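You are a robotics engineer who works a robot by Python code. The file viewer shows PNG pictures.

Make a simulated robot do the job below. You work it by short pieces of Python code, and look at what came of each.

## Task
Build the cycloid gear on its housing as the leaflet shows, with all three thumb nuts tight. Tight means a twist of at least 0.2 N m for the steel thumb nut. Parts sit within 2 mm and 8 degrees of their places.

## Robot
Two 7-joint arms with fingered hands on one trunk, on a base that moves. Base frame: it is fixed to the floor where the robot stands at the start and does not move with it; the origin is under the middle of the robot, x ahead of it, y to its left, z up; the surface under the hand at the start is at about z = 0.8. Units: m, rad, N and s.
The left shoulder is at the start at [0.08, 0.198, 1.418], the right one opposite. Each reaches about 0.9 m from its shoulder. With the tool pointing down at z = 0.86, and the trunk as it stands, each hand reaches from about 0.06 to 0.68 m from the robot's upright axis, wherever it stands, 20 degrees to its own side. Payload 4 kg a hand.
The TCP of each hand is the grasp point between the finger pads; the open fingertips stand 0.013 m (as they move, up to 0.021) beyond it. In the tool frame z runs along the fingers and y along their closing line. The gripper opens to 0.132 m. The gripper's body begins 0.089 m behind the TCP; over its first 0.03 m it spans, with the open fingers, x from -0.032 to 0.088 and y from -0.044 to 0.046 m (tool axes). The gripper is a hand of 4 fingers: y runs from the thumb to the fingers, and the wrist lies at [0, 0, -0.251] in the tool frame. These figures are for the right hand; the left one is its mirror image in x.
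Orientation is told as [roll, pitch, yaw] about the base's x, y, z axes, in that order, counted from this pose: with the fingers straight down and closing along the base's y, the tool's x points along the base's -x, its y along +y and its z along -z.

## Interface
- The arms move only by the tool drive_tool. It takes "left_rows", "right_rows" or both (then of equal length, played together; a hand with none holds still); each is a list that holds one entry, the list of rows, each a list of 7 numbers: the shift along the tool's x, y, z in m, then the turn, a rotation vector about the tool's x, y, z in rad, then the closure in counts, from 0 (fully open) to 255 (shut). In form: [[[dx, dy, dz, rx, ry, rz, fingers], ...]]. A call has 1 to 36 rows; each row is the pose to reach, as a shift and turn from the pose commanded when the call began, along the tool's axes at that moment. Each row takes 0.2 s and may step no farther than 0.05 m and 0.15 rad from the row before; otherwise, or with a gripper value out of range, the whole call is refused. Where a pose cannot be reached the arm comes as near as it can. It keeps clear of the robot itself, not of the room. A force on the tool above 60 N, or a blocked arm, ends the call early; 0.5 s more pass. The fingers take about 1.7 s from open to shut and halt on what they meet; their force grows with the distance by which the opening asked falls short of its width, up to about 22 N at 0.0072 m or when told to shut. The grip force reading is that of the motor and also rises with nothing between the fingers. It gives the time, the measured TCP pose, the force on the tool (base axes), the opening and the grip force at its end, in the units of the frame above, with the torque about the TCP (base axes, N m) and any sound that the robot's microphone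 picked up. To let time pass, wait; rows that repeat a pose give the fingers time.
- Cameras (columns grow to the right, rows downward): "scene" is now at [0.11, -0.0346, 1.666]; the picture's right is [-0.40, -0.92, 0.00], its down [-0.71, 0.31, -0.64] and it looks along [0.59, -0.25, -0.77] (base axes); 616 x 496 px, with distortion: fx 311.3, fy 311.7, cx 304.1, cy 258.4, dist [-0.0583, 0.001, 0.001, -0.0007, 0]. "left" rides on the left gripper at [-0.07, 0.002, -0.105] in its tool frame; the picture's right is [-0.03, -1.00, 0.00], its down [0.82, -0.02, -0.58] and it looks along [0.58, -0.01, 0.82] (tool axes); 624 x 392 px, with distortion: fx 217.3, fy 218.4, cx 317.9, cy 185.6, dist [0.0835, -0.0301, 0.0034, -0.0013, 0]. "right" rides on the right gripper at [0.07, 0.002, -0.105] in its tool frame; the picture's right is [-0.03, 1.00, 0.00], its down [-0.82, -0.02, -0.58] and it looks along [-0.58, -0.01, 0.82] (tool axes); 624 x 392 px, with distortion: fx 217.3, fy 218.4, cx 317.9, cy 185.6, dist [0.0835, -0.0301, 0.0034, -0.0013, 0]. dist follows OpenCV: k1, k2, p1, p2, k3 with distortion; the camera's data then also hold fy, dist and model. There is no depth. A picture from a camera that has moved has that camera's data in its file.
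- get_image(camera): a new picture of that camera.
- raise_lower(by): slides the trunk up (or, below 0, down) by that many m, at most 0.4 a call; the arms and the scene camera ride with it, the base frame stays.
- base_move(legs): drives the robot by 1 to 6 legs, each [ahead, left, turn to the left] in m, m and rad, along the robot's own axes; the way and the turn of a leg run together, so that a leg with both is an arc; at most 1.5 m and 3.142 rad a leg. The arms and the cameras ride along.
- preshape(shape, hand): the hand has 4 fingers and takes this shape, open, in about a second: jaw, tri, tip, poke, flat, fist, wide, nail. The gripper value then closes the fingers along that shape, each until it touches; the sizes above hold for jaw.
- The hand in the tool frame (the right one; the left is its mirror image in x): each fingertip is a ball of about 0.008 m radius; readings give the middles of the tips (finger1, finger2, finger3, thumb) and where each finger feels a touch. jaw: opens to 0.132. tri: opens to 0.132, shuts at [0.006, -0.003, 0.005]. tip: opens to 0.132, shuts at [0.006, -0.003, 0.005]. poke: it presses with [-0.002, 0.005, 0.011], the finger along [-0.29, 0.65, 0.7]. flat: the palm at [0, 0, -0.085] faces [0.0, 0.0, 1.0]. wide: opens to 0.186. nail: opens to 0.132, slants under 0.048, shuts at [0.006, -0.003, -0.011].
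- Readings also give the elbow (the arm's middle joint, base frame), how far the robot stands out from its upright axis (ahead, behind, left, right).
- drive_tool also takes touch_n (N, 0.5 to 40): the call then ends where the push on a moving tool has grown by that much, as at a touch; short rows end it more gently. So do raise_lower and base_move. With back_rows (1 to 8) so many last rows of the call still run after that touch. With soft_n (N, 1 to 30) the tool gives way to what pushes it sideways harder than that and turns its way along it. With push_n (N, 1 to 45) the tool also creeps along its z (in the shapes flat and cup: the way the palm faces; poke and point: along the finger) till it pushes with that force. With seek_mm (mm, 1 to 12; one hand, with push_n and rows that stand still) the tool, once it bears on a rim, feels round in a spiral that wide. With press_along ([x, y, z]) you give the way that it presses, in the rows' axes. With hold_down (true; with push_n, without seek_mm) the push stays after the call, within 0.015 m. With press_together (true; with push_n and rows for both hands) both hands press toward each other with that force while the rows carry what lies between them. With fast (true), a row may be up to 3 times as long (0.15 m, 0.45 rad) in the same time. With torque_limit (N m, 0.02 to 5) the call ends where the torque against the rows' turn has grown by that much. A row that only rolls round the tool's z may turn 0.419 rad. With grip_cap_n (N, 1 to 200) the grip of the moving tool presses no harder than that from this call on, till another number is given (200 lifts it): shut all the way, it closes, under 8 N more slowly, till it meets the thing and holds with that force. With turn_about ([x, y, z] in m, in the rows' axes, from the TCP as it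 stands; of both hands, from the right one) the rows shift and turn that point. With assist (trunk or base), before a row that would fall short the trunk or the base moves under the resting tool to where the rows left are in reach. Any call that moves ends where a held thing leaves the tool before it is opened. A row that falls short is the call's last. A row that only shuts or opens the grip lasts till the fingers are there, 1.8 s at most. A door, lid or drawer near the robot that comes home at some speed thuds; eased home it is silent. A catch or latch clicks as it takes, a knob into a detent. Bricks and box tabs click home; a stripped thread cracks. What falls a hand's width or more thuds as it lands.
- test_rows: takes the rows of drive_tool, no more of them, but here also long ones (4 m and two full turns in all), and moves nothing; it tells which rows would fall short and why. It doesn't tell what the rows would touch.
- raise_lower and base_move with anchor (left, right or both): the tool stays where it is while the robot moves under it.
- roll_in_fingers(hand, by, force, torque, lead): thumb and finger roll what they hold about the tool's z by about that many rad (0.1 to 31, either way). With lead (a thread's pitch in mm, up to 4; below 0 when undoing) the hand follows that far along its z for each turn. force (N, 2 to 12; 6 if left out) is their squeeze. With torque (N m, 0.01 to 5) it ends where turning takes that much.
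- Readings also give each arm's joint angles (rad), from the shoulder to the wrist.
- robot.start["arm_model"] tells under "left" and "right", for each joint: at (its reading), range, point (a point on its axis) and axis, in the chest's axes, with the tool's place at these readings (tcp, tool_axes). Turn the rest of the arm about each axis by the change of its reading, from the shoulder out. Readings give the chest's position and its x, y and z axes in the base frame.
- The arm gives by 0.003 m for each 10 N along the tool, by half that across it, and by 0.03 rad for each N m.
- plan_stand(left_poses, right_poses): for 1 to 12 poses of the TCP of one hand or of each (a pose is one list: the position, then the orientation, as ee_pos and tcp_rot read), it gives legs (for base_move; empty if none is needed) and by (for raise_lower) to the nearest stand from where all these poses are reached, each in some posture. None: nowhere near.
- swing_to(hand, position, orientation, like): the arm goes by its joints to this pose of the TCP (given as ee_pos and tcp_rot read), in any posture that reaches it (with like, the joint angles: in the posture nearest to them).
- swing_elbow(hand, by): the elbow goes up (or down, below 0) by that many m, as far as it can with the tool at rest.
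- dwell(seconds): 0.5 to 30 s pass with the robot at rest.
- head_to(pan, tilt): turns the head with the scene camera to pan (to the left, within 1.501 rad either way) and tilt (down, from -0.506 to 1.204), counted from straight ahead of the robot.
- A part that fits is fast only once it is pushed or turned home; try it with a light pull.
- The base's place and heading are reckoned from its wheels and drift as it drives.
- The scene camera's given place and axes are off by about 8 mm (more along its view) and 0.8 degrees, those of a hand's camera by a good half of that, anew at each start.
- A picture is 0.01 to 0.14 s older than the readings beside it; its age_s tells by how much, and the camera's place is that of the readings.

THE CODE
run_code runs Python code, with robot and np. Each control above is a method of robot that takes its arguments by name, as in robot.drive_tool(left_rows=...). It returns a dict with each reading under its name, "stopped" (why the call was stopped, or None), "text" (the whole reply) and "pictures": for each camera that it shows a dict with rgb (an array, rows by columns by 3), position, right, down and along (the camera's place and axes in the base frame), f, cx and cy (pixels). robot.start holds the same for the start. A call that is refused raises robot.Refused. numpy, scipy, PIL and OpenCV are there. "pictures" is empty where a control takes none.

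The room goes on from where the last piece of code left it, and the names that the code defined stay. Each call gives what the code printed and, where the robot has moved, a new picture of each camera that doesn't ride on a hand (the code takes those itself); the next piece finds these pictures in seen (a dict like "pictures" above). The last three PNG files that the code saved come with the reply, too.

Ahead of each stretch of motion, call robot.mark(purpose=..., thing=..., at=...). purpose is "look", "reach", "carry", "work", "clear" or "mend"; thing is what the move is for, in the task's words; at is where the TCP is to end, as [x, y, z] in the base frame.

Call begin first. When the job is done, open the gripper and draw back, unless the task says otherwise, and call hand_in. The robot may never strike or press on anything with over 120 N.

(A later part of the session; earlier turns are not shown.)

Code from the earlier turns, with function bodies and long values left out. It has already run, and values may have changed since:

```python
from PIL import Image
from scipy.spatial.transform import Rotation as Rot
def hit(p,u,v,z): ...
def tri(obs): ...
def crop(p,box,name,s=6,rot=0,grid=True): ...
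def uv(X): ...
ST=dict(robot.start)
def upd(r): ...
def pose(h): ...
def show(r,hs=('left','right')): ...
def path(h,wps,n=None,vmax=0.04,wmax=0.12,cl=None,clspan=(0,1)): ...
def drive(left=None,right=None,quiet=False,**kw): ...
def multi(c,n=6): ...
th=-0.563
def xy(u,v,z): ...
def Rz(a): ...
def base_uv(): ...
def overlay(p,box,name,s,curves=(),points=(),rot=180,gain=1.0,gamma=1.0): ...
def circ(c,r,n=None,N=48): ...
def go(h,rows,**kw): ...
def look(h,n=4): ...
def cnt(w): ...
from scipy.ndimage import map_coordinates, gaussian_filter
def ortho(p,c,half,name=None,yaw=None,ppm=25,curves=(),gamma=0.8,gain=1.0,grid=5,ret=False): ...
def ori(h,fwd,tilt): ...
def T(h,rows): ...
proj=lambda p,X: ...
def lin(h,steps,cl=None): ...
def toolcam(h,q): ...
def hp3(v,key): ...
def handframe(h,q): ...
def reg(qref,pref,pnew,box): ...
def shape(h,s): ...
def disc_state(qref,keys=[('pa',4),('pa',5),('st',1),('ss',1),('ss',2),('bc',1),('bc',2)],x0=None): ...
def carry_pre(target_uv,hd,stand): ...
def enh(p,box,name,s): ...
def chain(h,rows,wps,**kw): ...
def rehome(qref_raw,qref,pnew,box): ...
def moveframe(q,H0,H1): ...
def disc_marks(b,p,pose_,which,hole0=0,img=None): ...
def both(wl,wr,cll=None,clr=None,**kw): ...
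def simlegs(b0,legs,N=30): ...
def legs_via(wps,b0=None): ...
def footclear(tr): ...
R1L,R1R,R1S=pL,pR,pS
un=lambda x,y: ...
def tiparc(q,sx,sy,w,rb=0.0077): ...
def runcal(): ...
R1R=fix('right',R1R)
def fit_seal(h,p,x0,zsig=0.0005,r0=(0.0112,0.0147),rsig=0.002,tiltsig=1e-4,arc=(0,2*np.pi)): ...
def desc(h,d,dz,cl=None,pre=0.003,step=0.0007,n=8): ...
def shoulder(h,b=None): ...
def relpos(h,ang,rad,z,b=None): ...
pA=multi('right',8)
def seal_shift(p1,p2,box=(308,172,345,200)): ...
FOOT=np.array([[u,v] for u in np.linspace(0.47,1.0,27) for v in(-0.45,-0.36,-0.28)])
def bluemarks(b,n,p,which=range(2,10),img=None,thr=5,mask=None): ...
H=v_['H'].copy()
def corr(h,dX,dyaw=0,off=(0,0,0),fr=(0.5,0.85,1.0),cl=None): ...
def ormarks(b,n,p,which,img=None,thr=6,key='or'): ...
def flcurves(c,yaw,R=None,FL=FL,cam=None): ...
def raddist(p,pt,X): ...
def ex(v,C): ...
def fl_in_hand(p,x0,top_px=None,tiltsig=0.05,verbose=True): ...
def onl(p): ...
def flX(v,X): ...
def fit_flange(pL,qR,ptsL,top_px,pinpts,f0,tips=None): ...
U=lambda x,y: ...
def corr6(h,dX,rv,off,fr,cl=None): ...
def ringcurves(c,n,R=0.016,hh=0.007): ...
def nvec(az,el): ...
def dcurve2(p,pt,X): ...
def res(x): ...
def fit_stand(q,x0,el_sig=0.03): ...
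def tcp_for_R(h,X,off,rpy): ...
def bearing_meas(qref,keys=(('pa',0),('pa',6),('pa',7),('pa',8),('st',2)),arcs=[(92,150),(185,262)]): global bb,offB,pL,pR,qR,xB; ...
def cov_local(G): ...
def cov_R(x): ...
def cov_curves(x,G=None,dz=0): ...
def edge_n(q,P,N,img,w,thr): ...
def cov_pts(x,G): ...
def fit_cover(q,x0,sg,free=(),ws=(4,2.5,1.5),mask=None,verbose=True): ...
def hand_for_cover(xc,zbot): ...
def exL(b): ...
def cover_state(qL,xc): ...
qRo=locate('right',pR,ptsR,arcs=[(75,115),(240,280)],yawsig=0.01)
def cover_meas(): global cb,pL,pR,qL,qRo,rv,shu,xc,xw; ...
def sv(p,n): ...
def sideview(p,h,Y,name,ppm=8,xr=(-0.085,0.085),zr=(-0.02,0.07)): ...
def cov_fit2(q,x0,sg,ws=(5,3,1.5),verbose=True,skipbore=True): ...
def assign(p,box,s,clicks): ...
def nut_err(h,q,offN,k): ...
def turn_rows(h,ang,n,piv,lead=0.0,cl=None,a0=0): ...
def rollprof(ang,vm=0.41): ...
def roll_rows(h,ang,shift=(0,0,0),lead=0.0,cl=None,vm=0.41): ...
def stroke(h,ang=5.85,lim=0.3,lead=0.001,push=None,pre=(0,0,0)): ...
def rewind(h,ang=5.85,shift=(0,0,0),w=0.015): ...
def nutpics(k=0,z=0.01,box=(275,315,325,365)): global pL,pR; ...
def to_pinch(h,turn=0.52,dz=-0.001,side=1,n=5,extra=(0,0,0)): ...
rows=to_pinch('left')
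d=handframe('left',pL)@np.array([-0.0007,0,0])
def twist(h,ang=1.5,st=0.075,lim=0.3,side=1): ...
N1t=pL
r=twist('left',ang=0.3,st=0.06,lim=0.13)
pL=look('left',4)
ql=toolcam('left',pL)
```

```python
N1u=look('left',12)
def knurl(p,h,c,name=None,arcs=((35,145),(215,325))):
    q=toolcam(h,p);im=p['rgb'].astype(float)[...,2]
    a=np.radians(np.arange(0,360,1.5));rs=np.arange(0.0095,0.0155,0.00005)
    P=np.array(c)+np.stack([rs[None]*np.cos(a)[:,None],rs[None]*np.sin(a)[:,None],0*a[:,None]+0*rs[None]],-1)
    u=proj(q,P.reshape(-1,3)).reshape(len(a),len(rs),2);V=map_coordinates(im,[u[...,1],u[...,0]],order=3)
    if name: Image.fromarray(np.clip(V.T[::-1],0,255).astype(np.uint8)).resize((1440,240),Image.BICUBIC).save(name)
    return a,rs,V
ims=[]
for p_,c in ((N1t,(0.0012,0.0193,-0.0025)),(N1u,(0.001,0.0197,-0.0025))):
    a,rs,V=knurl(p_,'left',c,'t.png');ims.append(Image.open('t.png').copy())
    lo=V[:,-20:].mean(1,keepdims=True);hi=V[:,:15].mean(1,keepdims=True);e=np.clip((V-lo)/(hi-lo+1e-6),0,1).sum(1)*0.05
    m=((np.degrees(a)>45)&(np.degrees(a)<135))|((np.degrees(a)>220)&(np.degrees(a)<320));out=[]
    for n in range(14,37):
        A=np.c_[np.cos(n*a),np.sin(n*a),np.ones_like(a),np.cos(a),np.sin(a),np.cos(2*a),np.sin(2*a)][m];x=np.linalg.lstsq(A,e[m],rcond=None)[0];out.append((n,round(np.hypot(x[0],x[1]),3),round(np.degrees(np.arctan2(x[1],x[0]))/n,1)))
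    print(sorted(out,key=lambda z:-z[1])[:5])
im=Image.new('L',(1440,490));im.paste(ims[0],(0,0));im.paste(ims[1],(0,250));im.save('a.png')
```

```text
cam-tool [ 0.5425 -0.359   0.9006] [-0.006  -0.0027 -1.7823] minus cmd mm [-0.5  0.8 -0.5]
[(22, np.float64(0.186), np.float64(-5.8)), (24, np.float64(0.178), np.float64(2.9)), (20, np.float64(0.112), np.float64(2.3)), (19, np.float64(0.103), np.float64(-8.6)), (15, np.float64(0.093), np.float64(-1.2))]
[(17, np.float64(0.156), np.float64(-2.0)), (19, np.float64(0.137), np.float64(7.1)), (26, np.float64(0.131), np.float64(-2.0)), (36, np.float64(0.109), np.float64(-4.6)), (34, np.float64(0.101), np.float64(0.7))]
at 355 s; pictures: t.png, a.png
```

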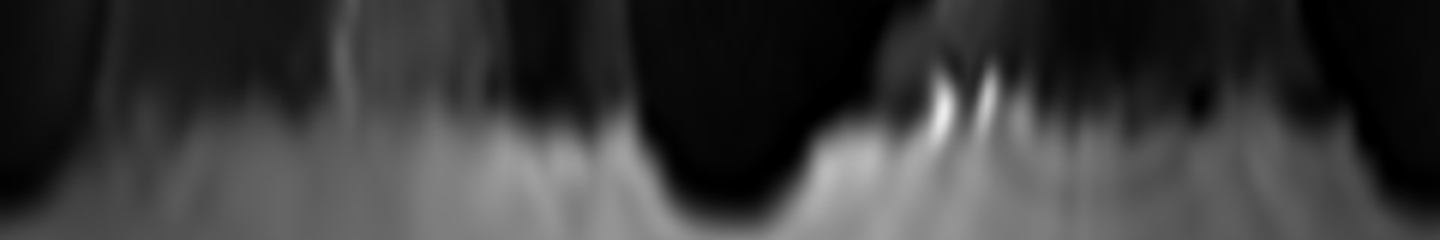

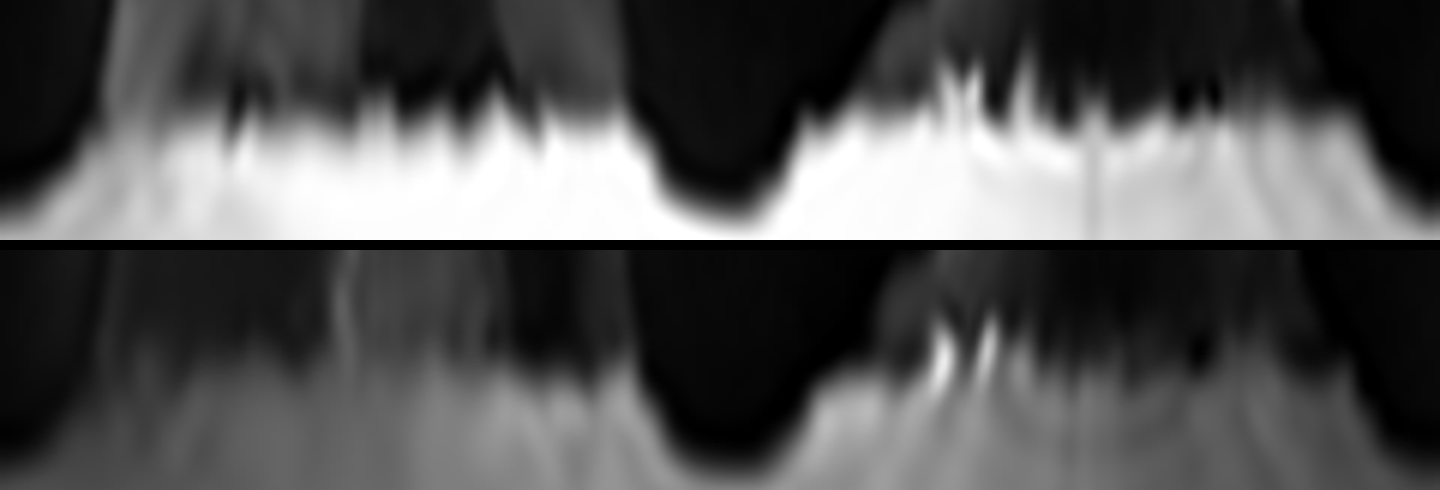

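```python
def pinch_back(h,ang,side=1,w=0.031,dz=0):
    sx=(1 if h=='left' else -1)*side;p0,R0=pose(h);n=int(np.ceil(ang/0.14));rows=[[0,0,0,0,0,0,cnt(w)]]
    for a in np.linspace(0,ang,n+1)[1:]:
        t=np.array([sx*0.018,0,0])-Rz(-a)@np.array([sx*0.018,0,0]);rows.append([float(t[0]),float(t[1]),float(-dz*a/ang),0.,0.,float(-a),cnt(w)])
    return rows
r=go('left',pinch_back('left',1.25))
pL=look('left',4);ql=toolcam('left',pL)
ortho(ql,np.array([0,0.018,-0.0025]),0.04,'a.png',yaw=0,ppm=12,gamma=0.7)
```

```text
t 358.1 stopped: None base [0.4403, 0.1332, -1.326]
  left [0.5624, -0.35, 0.9] [-0.002, 0.003, -0.537] F [-0.3, 0.4, 0.0] T [-0.02, 0.02, 0.0] w 0.0298 g 0.1 q [-0.435, 0.087, 0.613, 1.051, 2.384, 2.176, -1.105]
  | left joints allow a turn about the tool's z of: [1.92, -4.189]
  | stops so far: 1
  cmd [ 0.5623 -0.3514  0.901 ] [-0.0044  0.0038 -0.535 ] reading-cmd mm [ 0.1  1.4 -1. ]
  cam-tool [ 0.5615 -0.3506  0.9008] [-0.0027  0.0053 -0.5381] minus cmd mm [-0.8  0.8 -0.2]
at 358 s; pictures: scene, a.png
```

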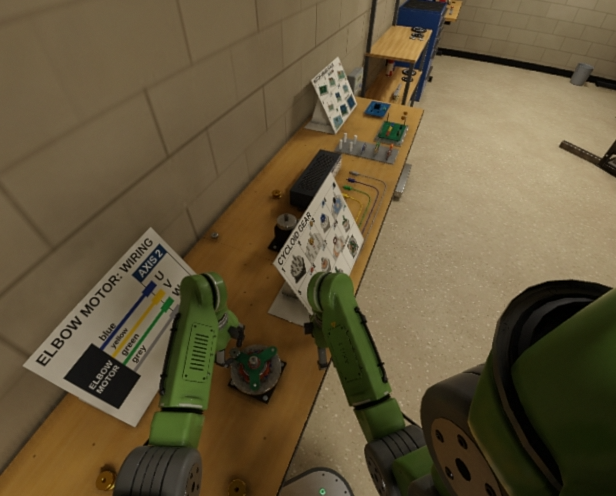

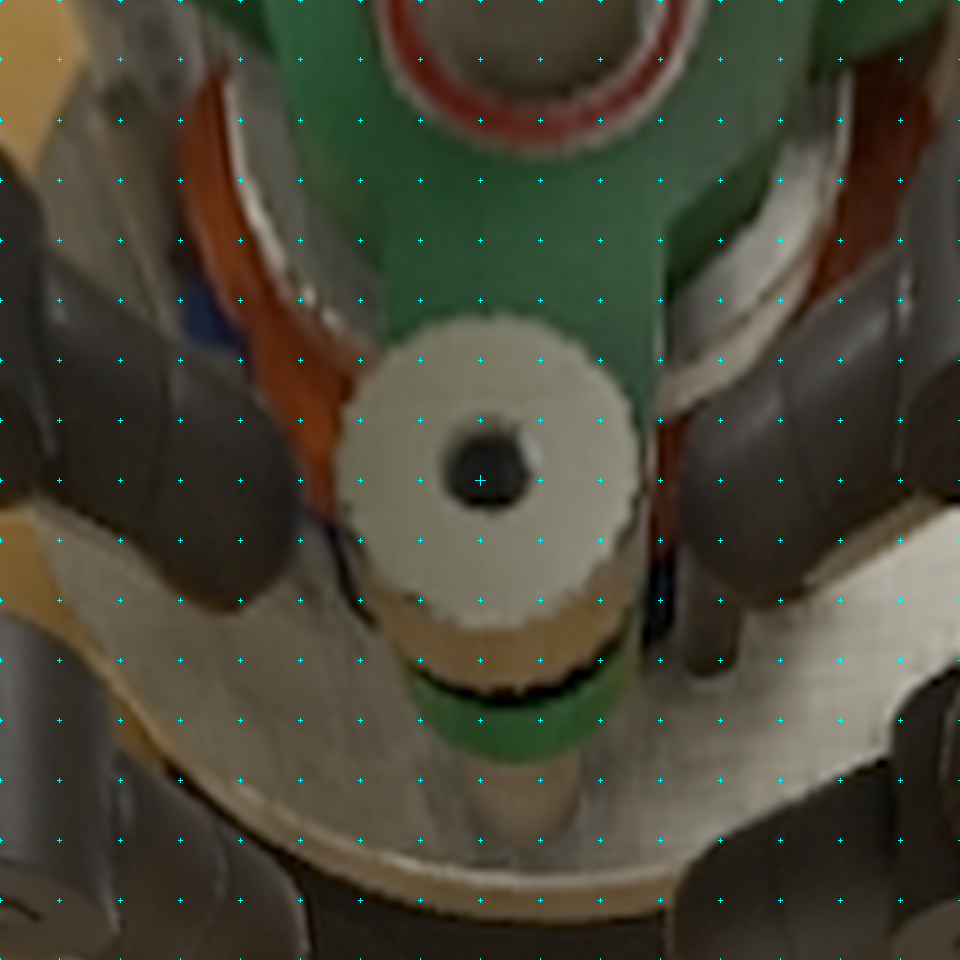

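```python
r=go('left',[[0,0,0,0,0,0,255.]]*4,grip_cap_n=200);print(ST['left_fingertips'])
r=twist('left',ang=1.2,st=0.075,lim=0.34)
print(r['text'])
```

```text
t 360.1 stopped: None base [0.4403, 0.1332, -1.326]
  left [0.5624, -0.3502, 0.8996] [0.0, 0.004, -0.541] F [-0.3, -1.0, -2.1] T [-0.04, -0.04, -0.03] w 0.0031 g 22.4 q [-0.435, 0.086, 0.613, 1.051, 2.384, 2.175, -1.107]
  | left_touch: [-, [0.0187, 0.0129, 0.0053], [0.0181, -0.0122, 0.0044], -]
  | left joints allow a turn about the tool's z of: [1.92, -4.189]
  | stops so far: 1
  cmd [ 0.5623 -0.3514  0.901 ] [-0.0044  0.0038 -0.535 ] reading-cmd mm [ 0.1  1.2 -1.4]
[[-0.0172, 0.0074, 0.0056], [0.0174, 0.0182, 0.0049], [0.0188, -0.0169, 0.0054], [-0.0191, -0.0034, 0.0047]]
t 366.1 stopped: None base [0.4403, 0.1332, -1.326]
  left [0.5446, -0.3536, 0.8995] [-0.003, 0.003, -1.734] F [1.1, 11.8, -0.3] T [0.07, 0.04, 0.26] w 0.0031 g 22.1 q [-0.471, 0.087, 0.714, 0.899, 2.423, 2.105, -2.224]
  | left_touch: [-, [0.0161, 0.0132, 0.0045], [0.0167, -0.0121, 0.0051], -]
  | left joints allow a turn about the tool's z of: [0.873, -5.236]
  | stops so far: 1
  turned 1.199 torque about the nut 0.245 [[-0.0172, 0.0074, 0.0056], [0.0181, 0.0177, 0.0034], [0.0179, -0.0165, 0.0048], [-0.0191, -0.0034, 0.0047]]
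time: 366.1
left_ee_pos: [0.5446, -0.3536, 0.8995]
left_tcp_rot: [-0.003, 0.003, -1.734]
left_force: [1.1, 11.8, -0.3]
left_ft_torque: [0.07, 0.04, 0.26]
left_width: 0.0031
left_grip_force: 22.1
left_shape: tip
left_fingertips: [[-0.0172, 0.0074, 0.0056], [0.0181, 0.0177, 0.0034], [0.0179, -0.0165, 0.0048], [-0.0191, -0.0034, 0.0047]]
left_touch: [-, [0.0161, 0.0132, 0.0045], [0.0167, -0.0121, 0.0051], -]
left_joint angles: [-0.471, 0.087, 0.714, 0.899, 2.423, 2.105, -2.224]
left_elbow: [0.6178, -0.0572, 1.1482]
right_ee_pos: [0.3188, -0.3123, 0.8959]
right_tcp_rot: [-0.002, 0.002, -0.001]
right_force: [-0.3, -0.6, -0.1]
right_ft_torque: [-0.01, 0.03, 0.02]
right_width: 0.0583
right_grip_force: 0.1
right_shape: nail
right_fingertips: [[0.0183, 0.0373, -0.002], [-0.0179, 0.0379, -0.0028], [-0.0186, -0.0376, -0.003], [0.0184, -0.0385, -0.003]]
right_joint angles: [0.08, -0.29, 0.492, 1.679, 2.229, 2.402, -0.75]
right_elbow: [0.272, -0.0113, 1.0866]
left joints allow a turn about the tool's z of: [0.873, -5.236]
trunk travel left (down, up): [-0.816, 0.024]
robot x, y, heading: [0.4403, 0.1332, -1.326]
stands out: [0.588, 0.275, 0.289, 0.317]
chest position: [0.441, 0.1316, 1.4061]
chest axes: [[0.2378, -0.9713, 0.0], [0.9713, 0.2378, 0.0001], [-0.0001, 0.0, 1.0]]
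head pan, tilt: [-0.408, 0.876]
stops so far: 1
at 366 s; pictures: scene
```

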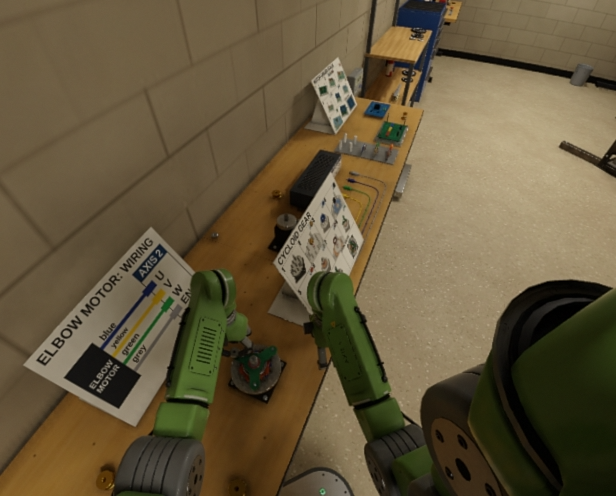

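```python
p0,_=pose('left')
robot.mark(purpose="clear",thing="first steel thumb nut",at=[float(p0[0]),float(p0[1]),0.935])
rows=lin('left',[[0,-0.002,0]],cl=cnt(0.022))+lin('left',[[0,-0.004,0.001]],cl=cnt(0.031))+lin('left',[[0,-0.004,0.008],[0,-0.004,0.022],[0,-0.004,0.036]],cl=cnt(0.031))
r=go('left',rows)
pL=look('left',6);pR=look('right',8);N1doneR=pR;N1doneL=pL
q=reg(qRo,qRo,pR,(275,215,385,255));s0=hp3({'H':H},('st',0))
overlay(q,(270,310,330,365),'c.png',16,[(circ(s0+[0,0,0.007],0.0125),(255,255,0))],gamma=0.65)
N2=xy(0.981,-0.424,0.81);N3=xy(0.705,-0.618,0.81)
for k,v in list(globals().items()):
    if isinstance(v,dict) and 'rgb' in v and 'position' in v:
        o=[]
        for N in (N2,N3):
            d=N-np.array(v['position'])
            if d@np.array(v['along'])>0.5*np.linalg.norm(d):
                u=proj(v,N)[0]
                if 0<u[0]<620 and 0<u[1]<v['rgb'].shape[0]: o.append((u.round(),np.linalg.norm(d).round(2)))
        if o and uv(v['position'])[1]<-0.25: print(k,o,uv(v['position']).round(2))
print(FOOT.min(0),FOOT.max(0),len(FOOT))
```

```text
t 367.6 stopped: None base [0.4403, 0.1332, -1.326]
  left [0.5425, -0.3626, 0.9368] [0.001, -0.002, -1.741] F [0.2, 0.0, 0.9] T [-0.03, -0.03, -0.01] w 0.0304 g 0.0 q [-0.469, 0.079, 0.808, 0.897, 2.351, 2.222, -2.304]
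  | left joints allow a turn about the tool's z of: [0.698, -5.411]
  | stops so far: 1
  cmd [ 0.5446 -0.3576  0.9355] [-0.003  0.003 -1.734] reading-cmd mm [-2.1 -5.   1.3]
  cam-tool [ 0.5436 -0.3616  0.9364] [-0.001  -0.0013 -1.7411] minus cmd mm [ 1.1  1.  -0.4]
  cam-tool [ 0.3167 -0.3139  0.8925] [-0.0004  0.0014 -0.0013] minus cmd mm [-2.1 -0.4 -2.5]
  shift [-0.2557 -0.2716] 0.987
R2 [(array([300., 339.]), np.float64(0.8)), (array([205., 287.]), np.float64(0.61))] [ 0.24 -0.35  1.09]
R3 [(array([295., 212.]), np.float64(0.67)), (array([176., 158.]), np.float64(0.5))] [ 0.37 -0.34  1.07]
R1L [(array([433., 103.]), np.float64(0.47))] [ 0.78 -0.58  1.21]
R1R [(array([500., 182.]), np.float64(0.67)), (array([541.,   5.]), np.float64(0.5))] [ 0.77 -0.92  1.21]
R1S [(array([106., 357.]), np.float64(1.1)), (array([179., 437.]), np.float64(0.94))] [ 0.47 -0.87  1.68]
pA [(array([462., 234.]), np.float64(0.76)), (array([548., 115.]), np.float64(0.61))] [ 0.84 -1.05  1.21]
pB [(array([462., 234.]), np.float64(0.76)), (array([548., 115.]), np.float64(0.61))] [ 0.84 -1.05  1.21]
[ 0.47 -0.45] [ 1.   -0.28] 81
at 368 s; pictures: scene, c.png
```

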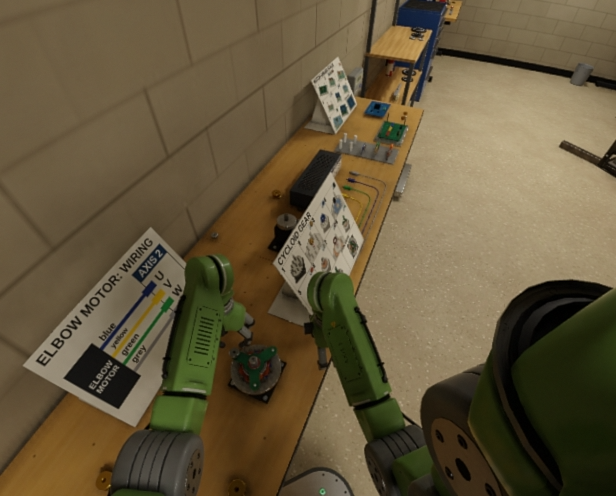

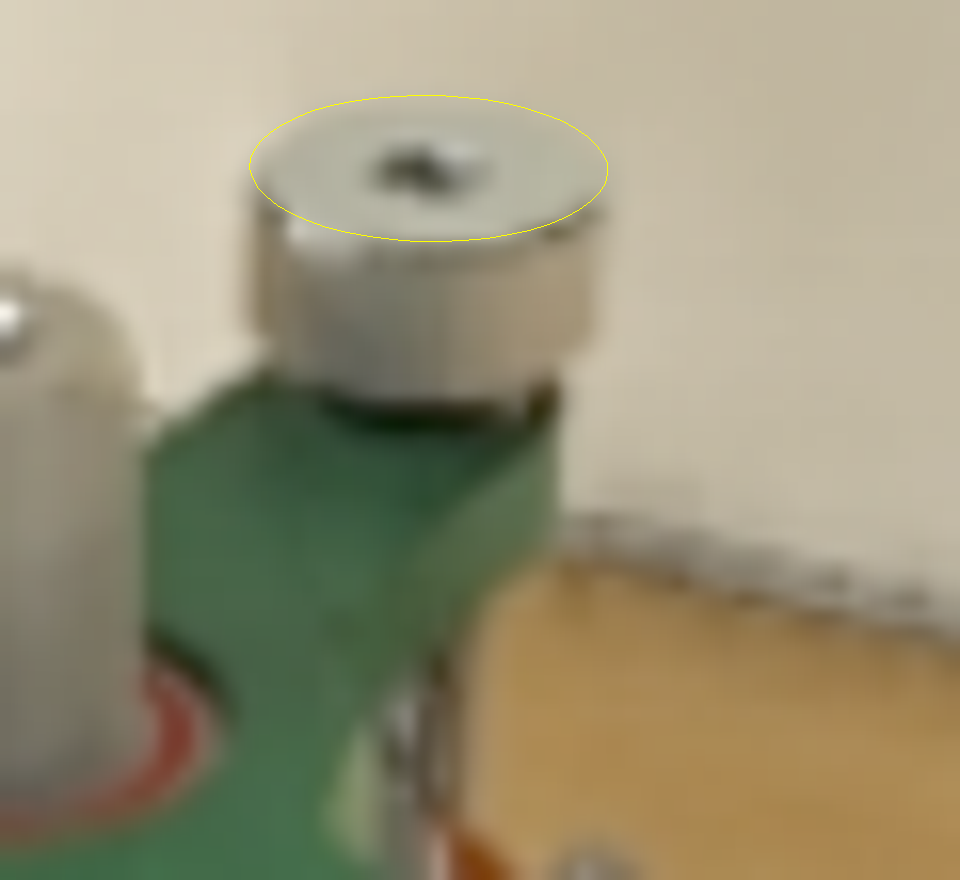

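```python
sv(R1L,'a.png');sv(R1R,'b.png');Image.fromarray(R1S['rgb']).resize((1232,992),Image.BICUBIC).save('c.png')
```

```text
at 368 s; pictures: a.png, b.png, c.png
```

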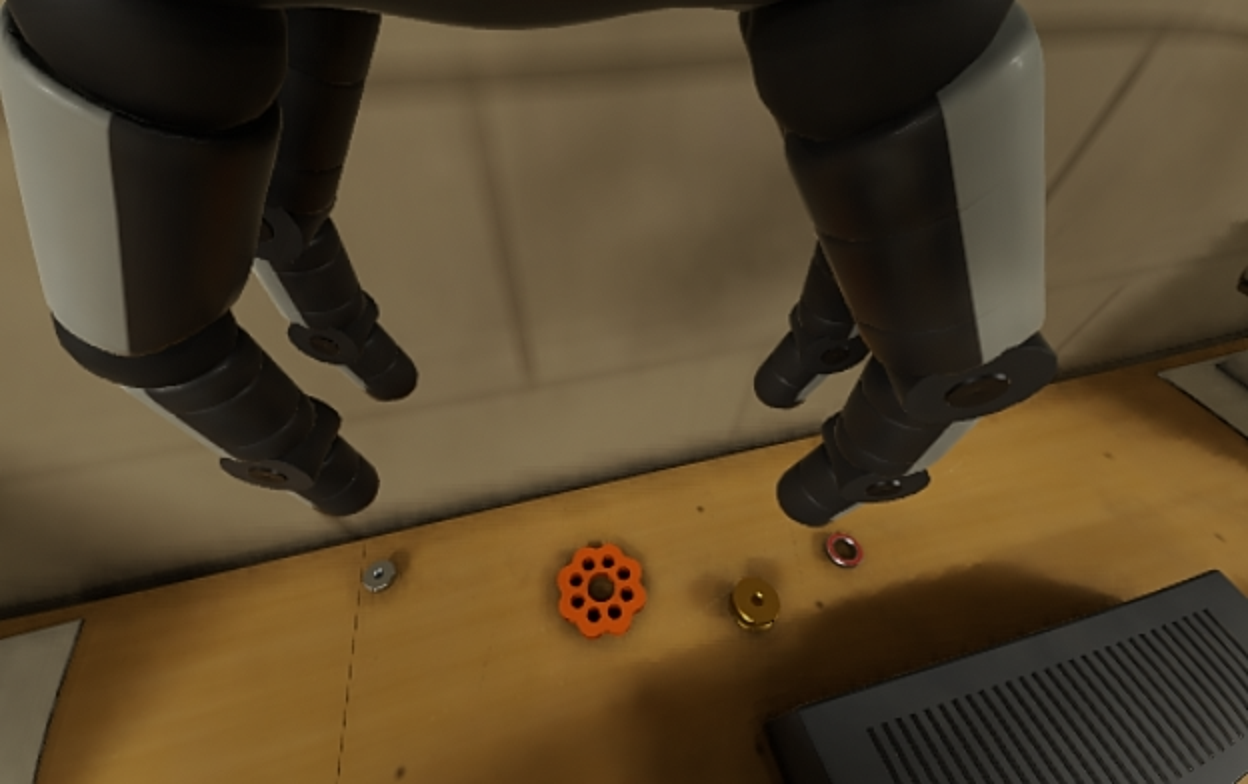

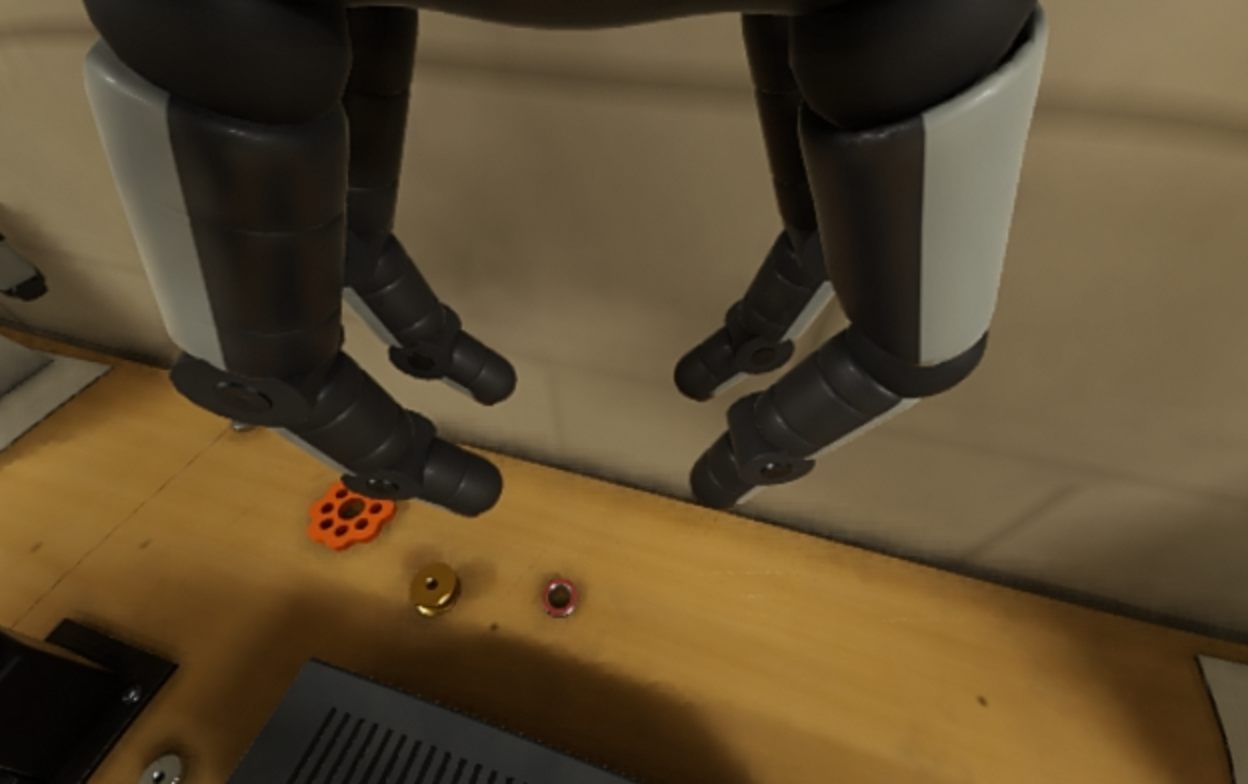

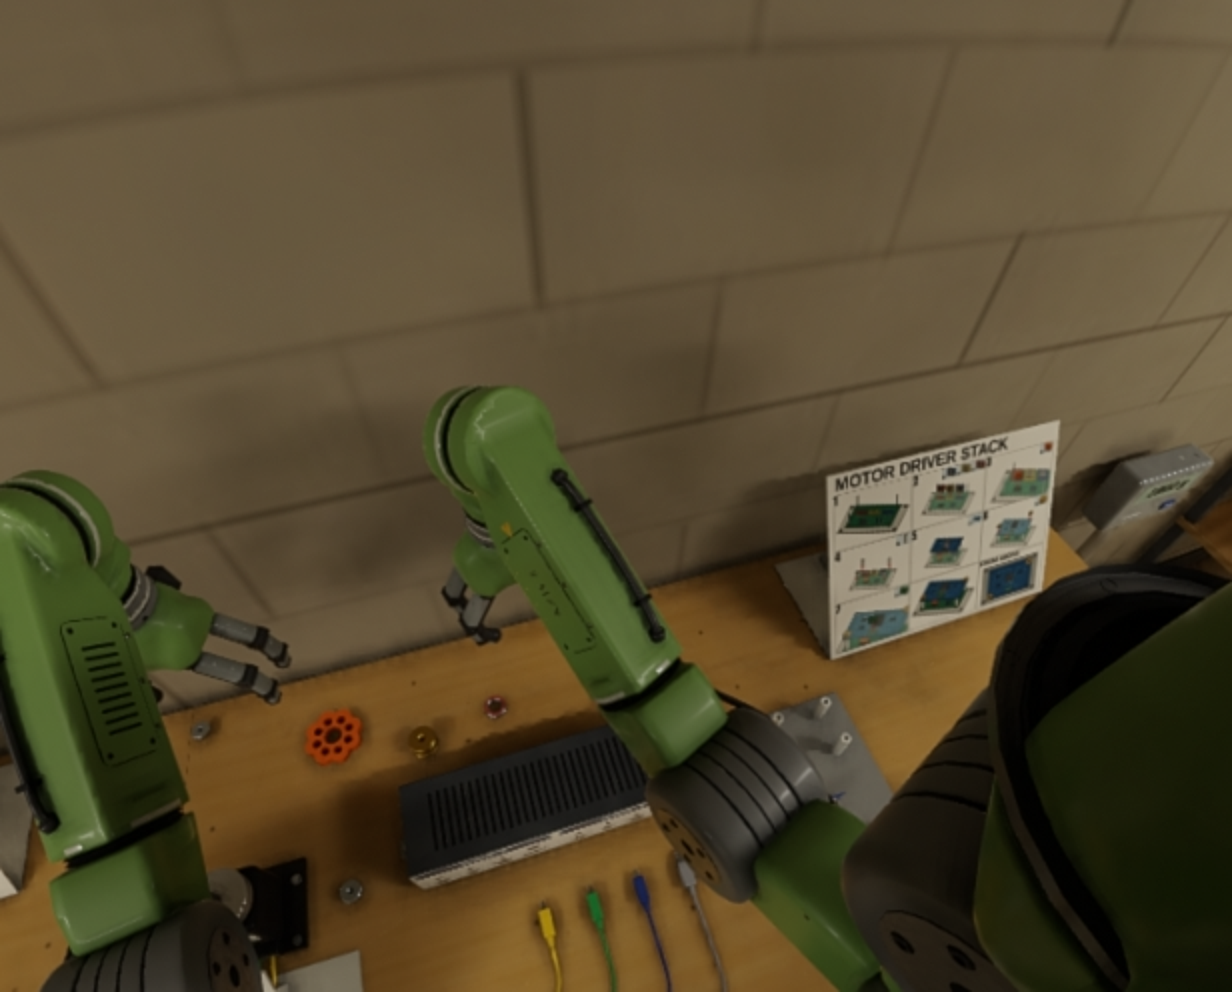

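```python
s2=lambda x,y:(x/2-0.25,y/2-0.25)
X,e=tri([(R1L,*un(798,705)),(R1R,*un(313,659)),(R1S,*s2(400,787))]);print('box top rear-left',uv(X),e);zb=X[2]
print('box top front-left',uv(hit(R1S,*s2(410,877),zb)),'bottom front-left',uv(hit(R1S,*s2(424,889),0.8015)))
for n,(x,y) in dict(nut3=(350,891),nut2=(201,730)).items(): print(n,uv(hit(R1S,*s2(x,y),0.815)))
print('nut3 R',uv(hit(R1R,*un(162,776),0.815)),'nut2 L',uv(hit(R1L,*un(379,574),0.815)),'wall',uv(hit(R1L,*un(365,538),0.8015)))
for n,(x,y) in dict(plate_rr=(306,858),plate_fr=(308,947),foot_rr=(359,951)).items(): print(n,uv(hit(R1S,*s2(x,y),0.805)))
S=multi('scene',4);Snow=S
crop(S,(250,150,380,340),'a.png',6)
u=proj(pA,N3)[0].astype(int);overlay(pA,(470,40,624,220),'b.png',6,[],[N3],gamma=0.6)
crop(R1S,(70,380,240,496),'c.png',7)
```

```text
box top rear-left [ 0.7848 -0.7012  0.8685] [array([ 2.3, -7.5]), array([ 3.1, -1.7]), array([ 2.6, -4.5])]
box top front-left [ 0.6685 -0.6922  0.8685] bottom front-left [ 0.6656 -0.6924  0.8015]
nut3 [ 0.6869 -0.6067  0.815 ]
nut2 [ 0.9596 -0.4116  0.815 ]
nut3 R [ 0.7043 -0.6207  0.815 ] nut2 L [ 0.9813 -0.424   0.815 ] wall [ 1.0287 -0.4041  0.8015]
plate_rr [ 0.7445 -0.5516  0.805 ]
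plate_fr [ 0.642  -0.5495  0.805 ]
foot_rr [ 0.6206 -0.6085  0.805 ]
at 368 s; pictures: a.png, b.png, c.png
```

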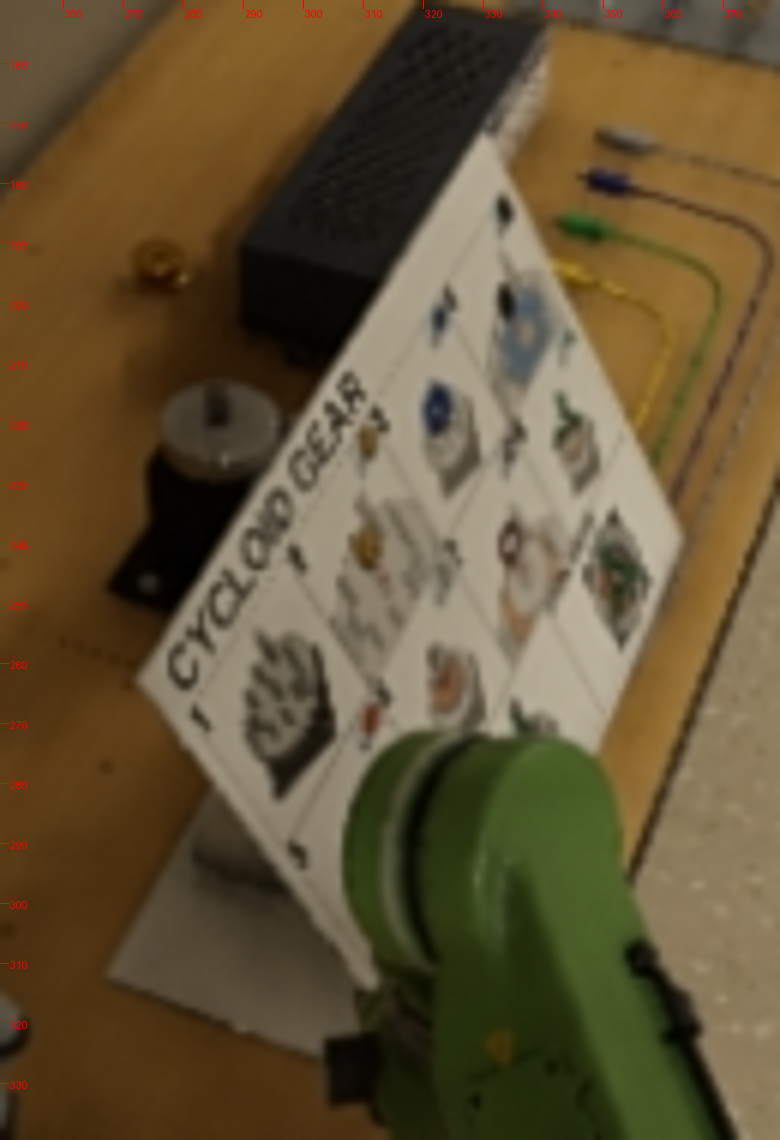

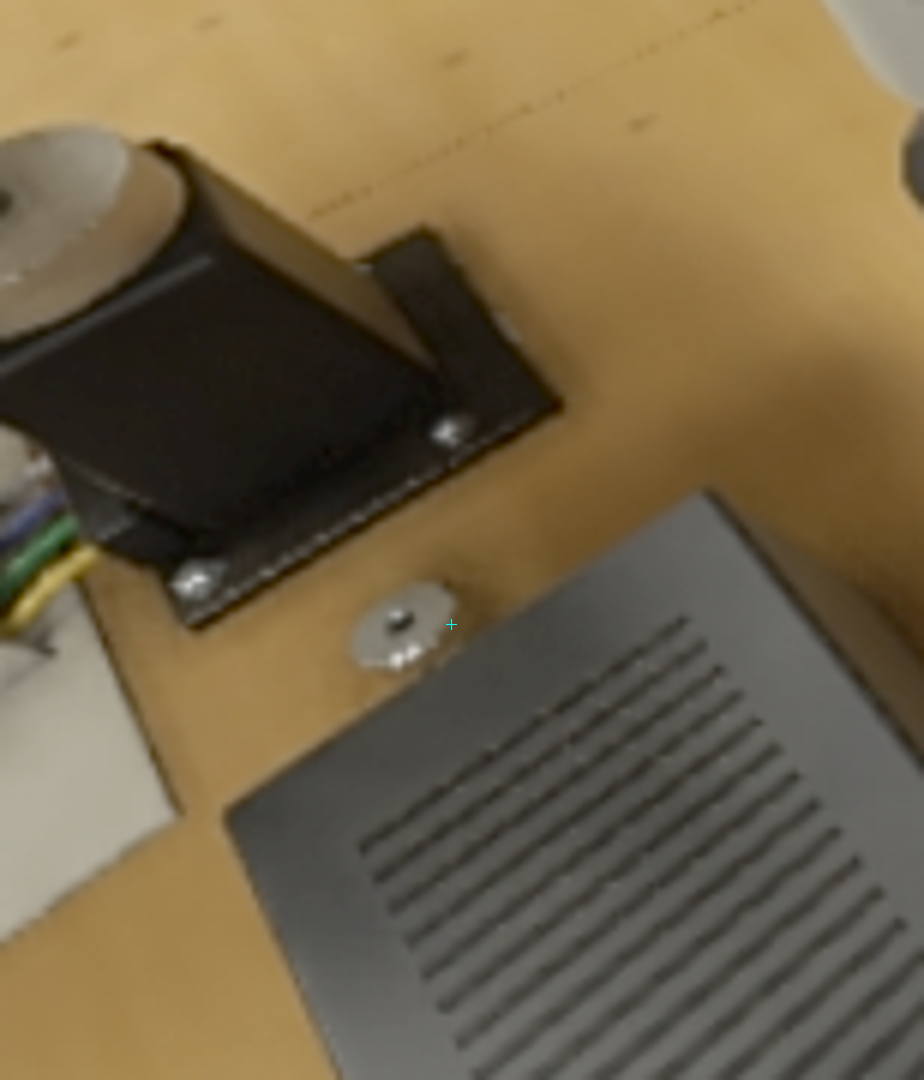

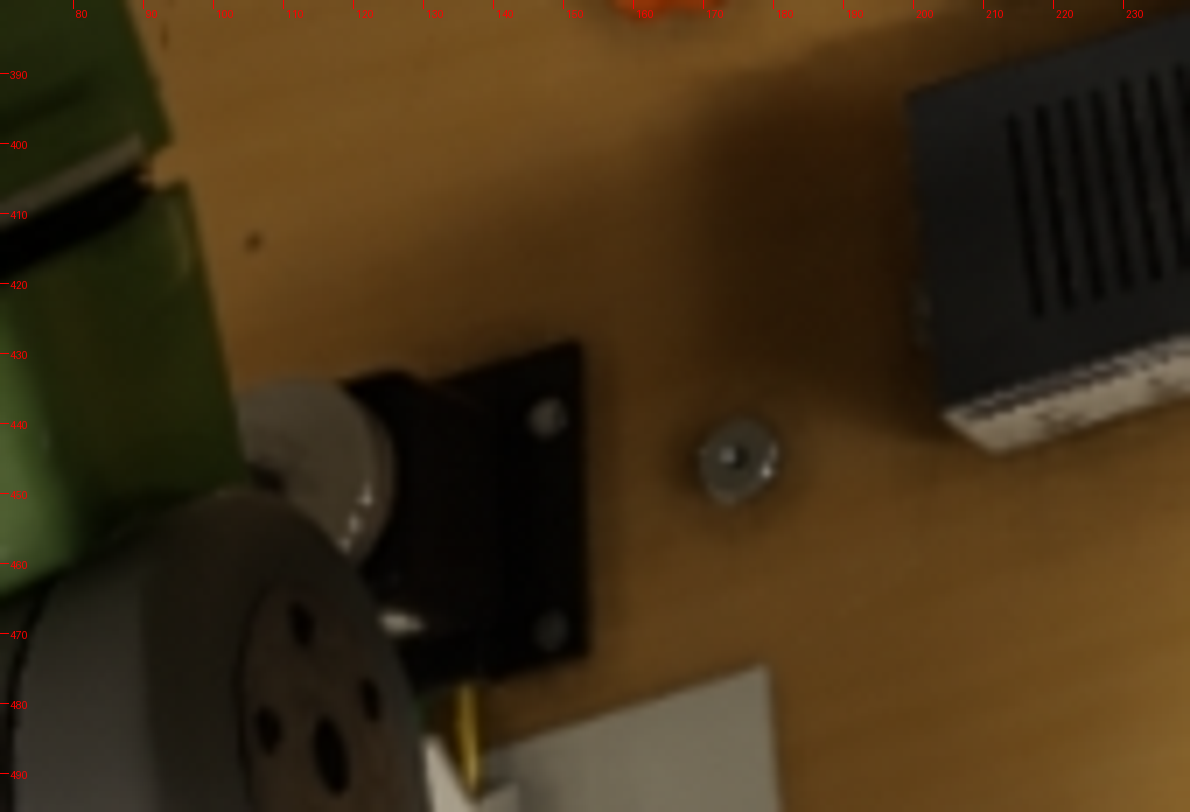

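```python
AM=robot.start['arm_model']
def fk(h,q):
    m=AM[h];P=[np.array(p,float) for p in m['point']]+[np.array(m['tcp'],float)];A=[np.array(a,float) for a in m['axis']]
    for i in range(7):
        R=Rot.from_rotvec(A[i]/np.linalg.norm(A[i])*(q[i]-m['at'][i])).as_matrix()
        for j in range(i+1,8): P[j]=P[i]+R@(P[j]-P[i])
        for j in range(i+1,7): A[j]=R@A[j]
    return np.array(P)
for q in ([0.801,0.23,0.38,1.056,2.503,1.96,0.894],[0.792,0.346,0.257,0.927,2.59,1.78,0.99],[-0.433,0.066,0.576,1.134,2.358,2.218,-0.599],[-0.26,-0.656,0.843,1.33,2.566,1.824,-0.513]):
    P=fk('left',q);print([(round(np.linalg.norm(p[:2]-P[0,:2]),3),round(p[2]+1.40,3)) for p in P[1:]])
stN=np.array([0.34,-0.71,-0.3])
for via in ([0.15,-0.55,-0.15],[0.14,-0.60,-0.1],[0.12,-0.60,-0.2]):
    legs=legs_via([via,stN]);tr=simlegs(base_uv(),legs);print(via,np.round(legs,3).tolist(),footclear(tr),tr[:,0].max(),tr[:30,0].min())
print(shoulder('left',stN),shoulder('right',stN))
bias=uv(hit(S,254.5,354,0.885))-uv(np.r_[H[:2],0.885]);print('scene bias at housing',bias)
print('nut2 now',uv(hit(S,215.5,235,0.812)))
```

```text
[(np.float64(0.0), np.float64(1.4)), (np.float64(0.038), np.float64(1.237)), (np.float64(0.164), np.float64(1.12)), (np.float64(0.265), np.float64(1.093)), (np.float64(0.471), np.float64(1.113)), (np.float64(0.476), np.float64(1.043)), (np.float64(0.487), np.float64(0.862))]
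[(np.float64(0.0), np.float64(1.4)), (np.float64(0.057), np.float64(1.242)), (np.float64(0.182), np.float64(1.124)), (np.float64(0.278), np.float64(1.085)), (np.float64(0.486), np.float64(1.076)), (np.float64(0.49), np.float64(1.006)), (np.float64(0.499), np.float64(0.825))]
[(np.float64(0.0), np.float64(1.4)), (np.float64(0.012), np.float64(1.233)), (np.float64(0.141), np.float64(1.12)), (np.float64(0.244), np.float64(1.105)), (np.float64(0.447), np.float64(1.148)), (np.float64(0.448), np.float64(1.078)), (np.float64(0.448), np.float64(0.896))]
[(np.float64(0.0), np.float64(1.4)), (np.float64(0.102), np.float64(1.267)), (np.float64(0.035), np.float64(1.109)), (np.float64(0.061), np.float64(1.068)), (np.float64(0.268), np.float64(1.057)), (np.float64(0.269), np.float64(0.987)), (np.float64(0.271), np.float64(0.806))]
[0.15, -0.55, -0.15] [[0.264, -0.886, 0.613], [0.221, -0.114, -0.15]] (np.float64(-0.031313174965675566), array([ 0.203 , -0.5899, -0.19  ])) 0.3400000000000002 0.13534037561197163
[0.14, -0.6, -0.1] [[0.255, -0.945, 0.663], [0.218, -0.068, -0.2]] (np.float64(-0.002570527972591115), array([ 0.1886, -0.6221, -0.1467])) 0.3400000000000002 0.12048659755025559
[0.12, -0.6, -0.2] [[0.282, -0.936, 0.563], [0.24, -0.052, -0.1]] (np.float64(0.018865343498858517), array([ 0.1723, -0.6237, -0.2233])) 0.3400000000000001 0.1125748609034154
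[ 0.4721 -0.5436] [ 0.355  -0.9219]
scene bias at housing [ 0.0103 -0.0051  0.    ]
nut2 now [ 0.9793 -0.3775  0.812 ]
at 368 s; pictures: none, as the robot has not moved
```

```python
stN=np.array([0.345,-0.715,-0.3])
for via in ([0.09,-0.62,-0.3],[0.10,-0.66,-0.25],[0.11,-0.68,-0.2]):
    legs=legs_via([via,stN]);tr=simlegs(base_uv(),legs);print(via,np.round(legs,3).tolist(),footclear(tr),footclear(tr+[0,0.03,0])[0],tr[:30,0].min())
tl,hl=carry_pre((0.92,-0.425,1.115),0.0,stN);tr_,hr=carry_pre((0.70,-0.75,1.115),np.radians(50),stN)
print(uv(tl),np.degrees(hl-th),uv(tr_),np.degrees(hr-th))
def path_z(h,wps,dyaw,n,cl=None,tilt_end=None,clspan=(0,1)):
    """positions as in path(); the hand rolls about its own z by dyaw (counter-clockwise from above) on the way"""
    rows=path(h,[(w,None) for w in wps],n=n,cl=cl,clspan=clspan);n=len(rows);t=np.arange(1,n+1)/n;f=0.6*t+0.4*(3*t*t-2*t**3)
    return [[*r_[:3],0.,0.,float(-dyaw*f_),r_[6]] for r_,f_ in zip(rows,f)]
pl,_=pose('left');pr,_=pose('right')
dyl=(hl+np.pi-ST['left_tcp_rot'][2])%(2*np.pi);print(dyl)
rl=path_z('left',[pl+[0,0,0.06]+0.12*(tl-pl),pl+0.55*(tl-pl)+[0,0,0.05],tl],dyl,14,cl=cnt(0.024))
rr=path('right',[(pr+xy(0,0.02,0.10),None),(pr+0.5*(tr_-pr)+[0,0,0.08],None),(tr_,ori('right',hr,0.0))],n=14)
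print(len(rl),len(rr),robot.test_rows(left_rows=[rl],right_rows=[rr])['text'][:600])
```

```text
[0.09, -0.62, -0.3] [[0.311, -0.95, 0.463], [0.272, -0.015, 0.0]] (np.float64(0.03510670903705555), array([ 0.1058, -0.3209, -0.4389])) 0.03118525345997214 0.0897055197868212
[0.1, -0.66, -0.25] [[0.316, -0.99, 0.513], [0.251, 0.014, -0.05]] (np.float64(0.035899083084123), array([ 0.109 , -0.3142, -0.421 ])) 0.04039855933766563 0.09649798262268705
[0.11, -0.68, -0.2] [[0.31, -1.013, 0.563], [0.236, 0.024, -0.1]] (np.float64(0.03718085087205378), array([ 0.1087, -0.3274, -0.3877])) 0.041257456711507226 0.10107755512283847
[0.9452 0.3503 1.115 ] -26.52794591455712 [0.6032 0.1578 1.115 ] 23.472054085442874
3.8565926535897934
14 14 right hand would fall short: row 8, 9, 10, 11, 12, 13, 14 (row 8: joint 3, 6 at its end (1 is at the shoulder); short by 0.026 m and 0.0 rad; no clear posture reaches the last pose from here; it does with the base -0.071 m ahead and -0.071 to the left; with assist the robot looks for a place from which the rows are in reach)
left fingertips at the last pose, as now bent (base frame): [[0.959, -0.205, 1.108], [0.977, -0.237, 1.108], [1.018, -0.212, 1.108], [0.999, -0.18, 1.107]]
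right fingertips at the last pose, as now bent (base frame): [[0.583, -0.148, 1.116], [0.619, -0.153, 1.117], [0.607,
at 368 s; pictures: scene
```

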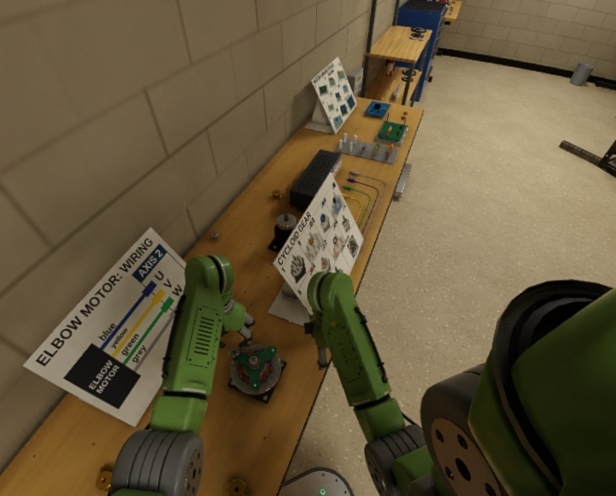

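```python
tr_,hr=carry_pre((0.77,-0.745,1.112),np.radians(40),stN)
tl[2]=1.112
pl,_=pose('left');pr,_=pose('right')
rl=path_z('left',[pl+[0,0,0.06]+0.12*(tl-pl),pl+0.55*(tl-pl)+[0,0,0.05],tl],dyl,14,cl=cnt(0.024))
rr=path('right',[(pr+0.15*(tr_-pr)+[0,0,0.03],None),(pr+0.6*(tr_-pr)+[0,0,0.0],ori('right',hr,0.05)),(tr_,ori('right',hr,0.09))],n=14)
t_=robot.test_rows(left_rows=[rl],right_rows=[rr])['text'];print(uv(tr_),len(rl),len(rr),t_[:300])
if t_.startswith('every'):
    robot.mark(purpose="reach",thing="second and third steel thumb nut",at=[float(v) for v in xy(0.98,-0.42,0.817)])
    r=drive(left=rl,right=rr)
    print(ST['left_elbow'],ST['right_elbow'],ST['chest position'])
```

```text
[0.6681 0.131  1.112 ] 14 14 every row is in reach
left fingertips at the last pose, as now bent (base frame): [[0.959, -0.205, 1.105], [0.977, -0.237, 1.105], [1.018, -0.212, 1.105], [0.999, -0.18, 1.104]]
right fingertips at the last pose, as now bent (base frame): [[0.631, -0.204, 1.112], [0.665, -0.215, 1.116], [0.64, -0.28
Traceback (most recent call last):
  File "code226", line 9, in <module>
    r=drive(left=rl,right=rr)
  File "code4", line 57, in drive
    r=upd(robot.drive_tool(**a,**kw))
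          ~~~~~~~~~~~~~~~~^^^^^^^^^^
Refused: row 1 steps farther than a row can; nothing moved
at 368 s; pictures: scene
```

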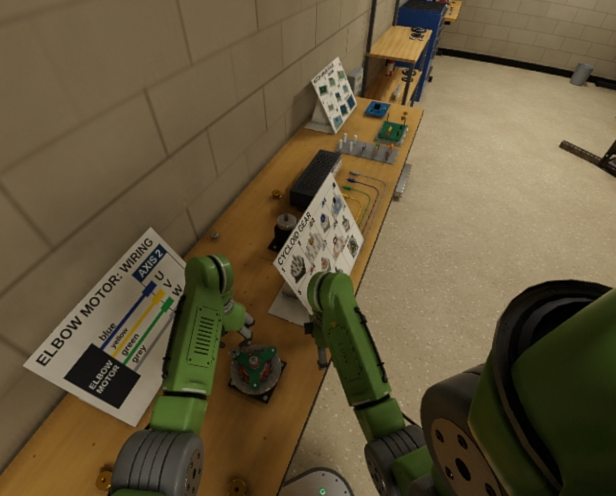

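```python
rl=path_z('left',[pl+[0,0,0.06]+0.12*(tl-pl),pl+0.55*(tl-pl)+[0,0,0.05],tl],dyl,16,cl=cnt(0.024))
rr=path('right',[(pr+0.15*(tr_-pr)+[0,0,0.03],None),(pr+0.6*(tr_-pr)+[0,0,0.0],ori('right',hr,0.05)),(tr_,ori('right',hr,0.09))],n=16)
t_=robot.test_rows(left_rows=[rl],right_rows=[rr])['text'];print(t_[:40])
if t_.startswith('every'):
    r=drive(left=rl,right=rr,fast=True)
    print(ST['left_elbow'],ST['right_elbow'],ST['chest position'])
    if r['stopped'] is None:
        shape('right','tip');print(ST['right_fingertips'],ST['stands out'])
```

```text
every row is in reach
left fingertips at
t 371.9 stopped: None base [0.4403, 0.1332, -1.326]
  left [0.9883, -0.2084, 1.1103] [0.003, 0.003, 2.115] F [0.7, -0.1, 0.6] T [0.0, -0.03, 0.06] w 0.0238 g 0.0 q [0.59, -0.024, 1.316, 0.761, 1.885, 2.826, 0.024]
  right [0.6364, -0.2446, 1.1113] [0.005, -0.09, -0.333] F [0.0, -0.1, 0.1] T [-0.02, -0.02, -0.02] w 0.0583 g 0.1 q [-0.717, -0.15, 1.307, 0.97, 1.951, 2.782, 0.082]
  | left joints allow a turn about the tool's z of: [3.142, -2.967]
  | right joints allow a turn about the tool's z of: [2.967, -3.142]
  | stops so far: 1
[0.7728, -0.0141, 1.2532] [0.3839, -0.0769, 1.2332] [0.4433, 0.1286, 1.4333]
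[[0.0177, 0.0746, 0.0051], [-0.0183, 0.074, 0.0056], [-0.0184, -0.0729, 0.0058], [0.0187, -0.0722, 0.0058]] [0.516, 0.275, 0.517, 0.294]
at 373 s; pictures: scene
```

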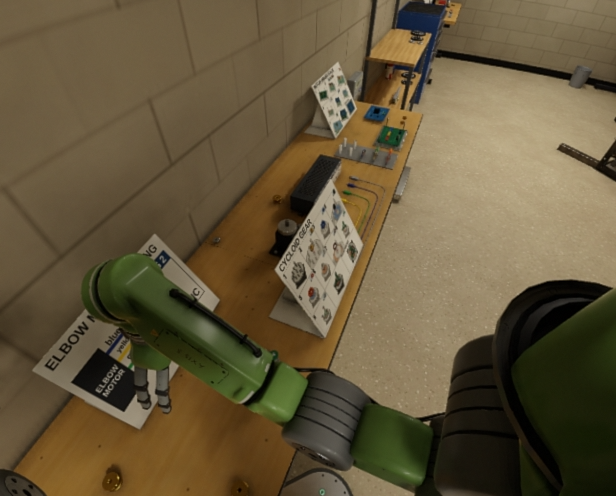

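```python
legs=legs_via([[0.09,-0.66,-0.27],stN]);print(legs)
r=upd(robot.base_move(legs=legs));show(r);print(base_uv())
r=upd(robot.head_to(pan=0.55,tilt=1.1))
pL=look('left',4);pR=look('right',4);sv(pL,'a.png');sv(pR,'b.png')
print(ST['left_elbow'],ST['right_elbow'])
```

```text
[[0.31712110359438556, -0.9905218695523441, 0.4930000000000001], [0.2601871381567935, 0.01891446846873082, -0.02999999999999997]]
t 380.6 stopped: None base [-0.104, -0.7966, -0.874]
  left [0.5391, -0.8598, 1.1113] [0.004, -0.005, 2.569] F [-0.1, 0.9, 0.6] T [0.0, 0.02, 0.02] w 0.0238 g 0.1 q [0.588, -0.019, 1.328, 0.742, 1.876, 2.833, 0.019]
  right [0.2379, -1.0471, 1.113] [-0.001, -0.085, 0.124] F [0.1, -0.7, 0.3] T [0.0, -0.01, -0.01] w 0.1308 g 0.1 q [-0.719, -0.152, 1.319, 0.96, 1.941, 2.786, 0.077]
  | stops so far: 1
[ 0.3372 -0.7292 -0.311 ]
  cam-tool [ 0.5393 -0.858   1.1125] [0.0051 0.001  2.5731] minus cmd mm [ 0.7  0.2 -0.6]
  cam-tool [ 0.2362 -1.044   1.1118] [-0.0036 -0.0859  0.1259] minus cmd mm [-2.3  2.3 -1.7]
[0.2594, -0.776, 1.2595] [-0.0634, -1.0018, 1.2337]
at 382 s; pictures: scene, a.png, b.png
```

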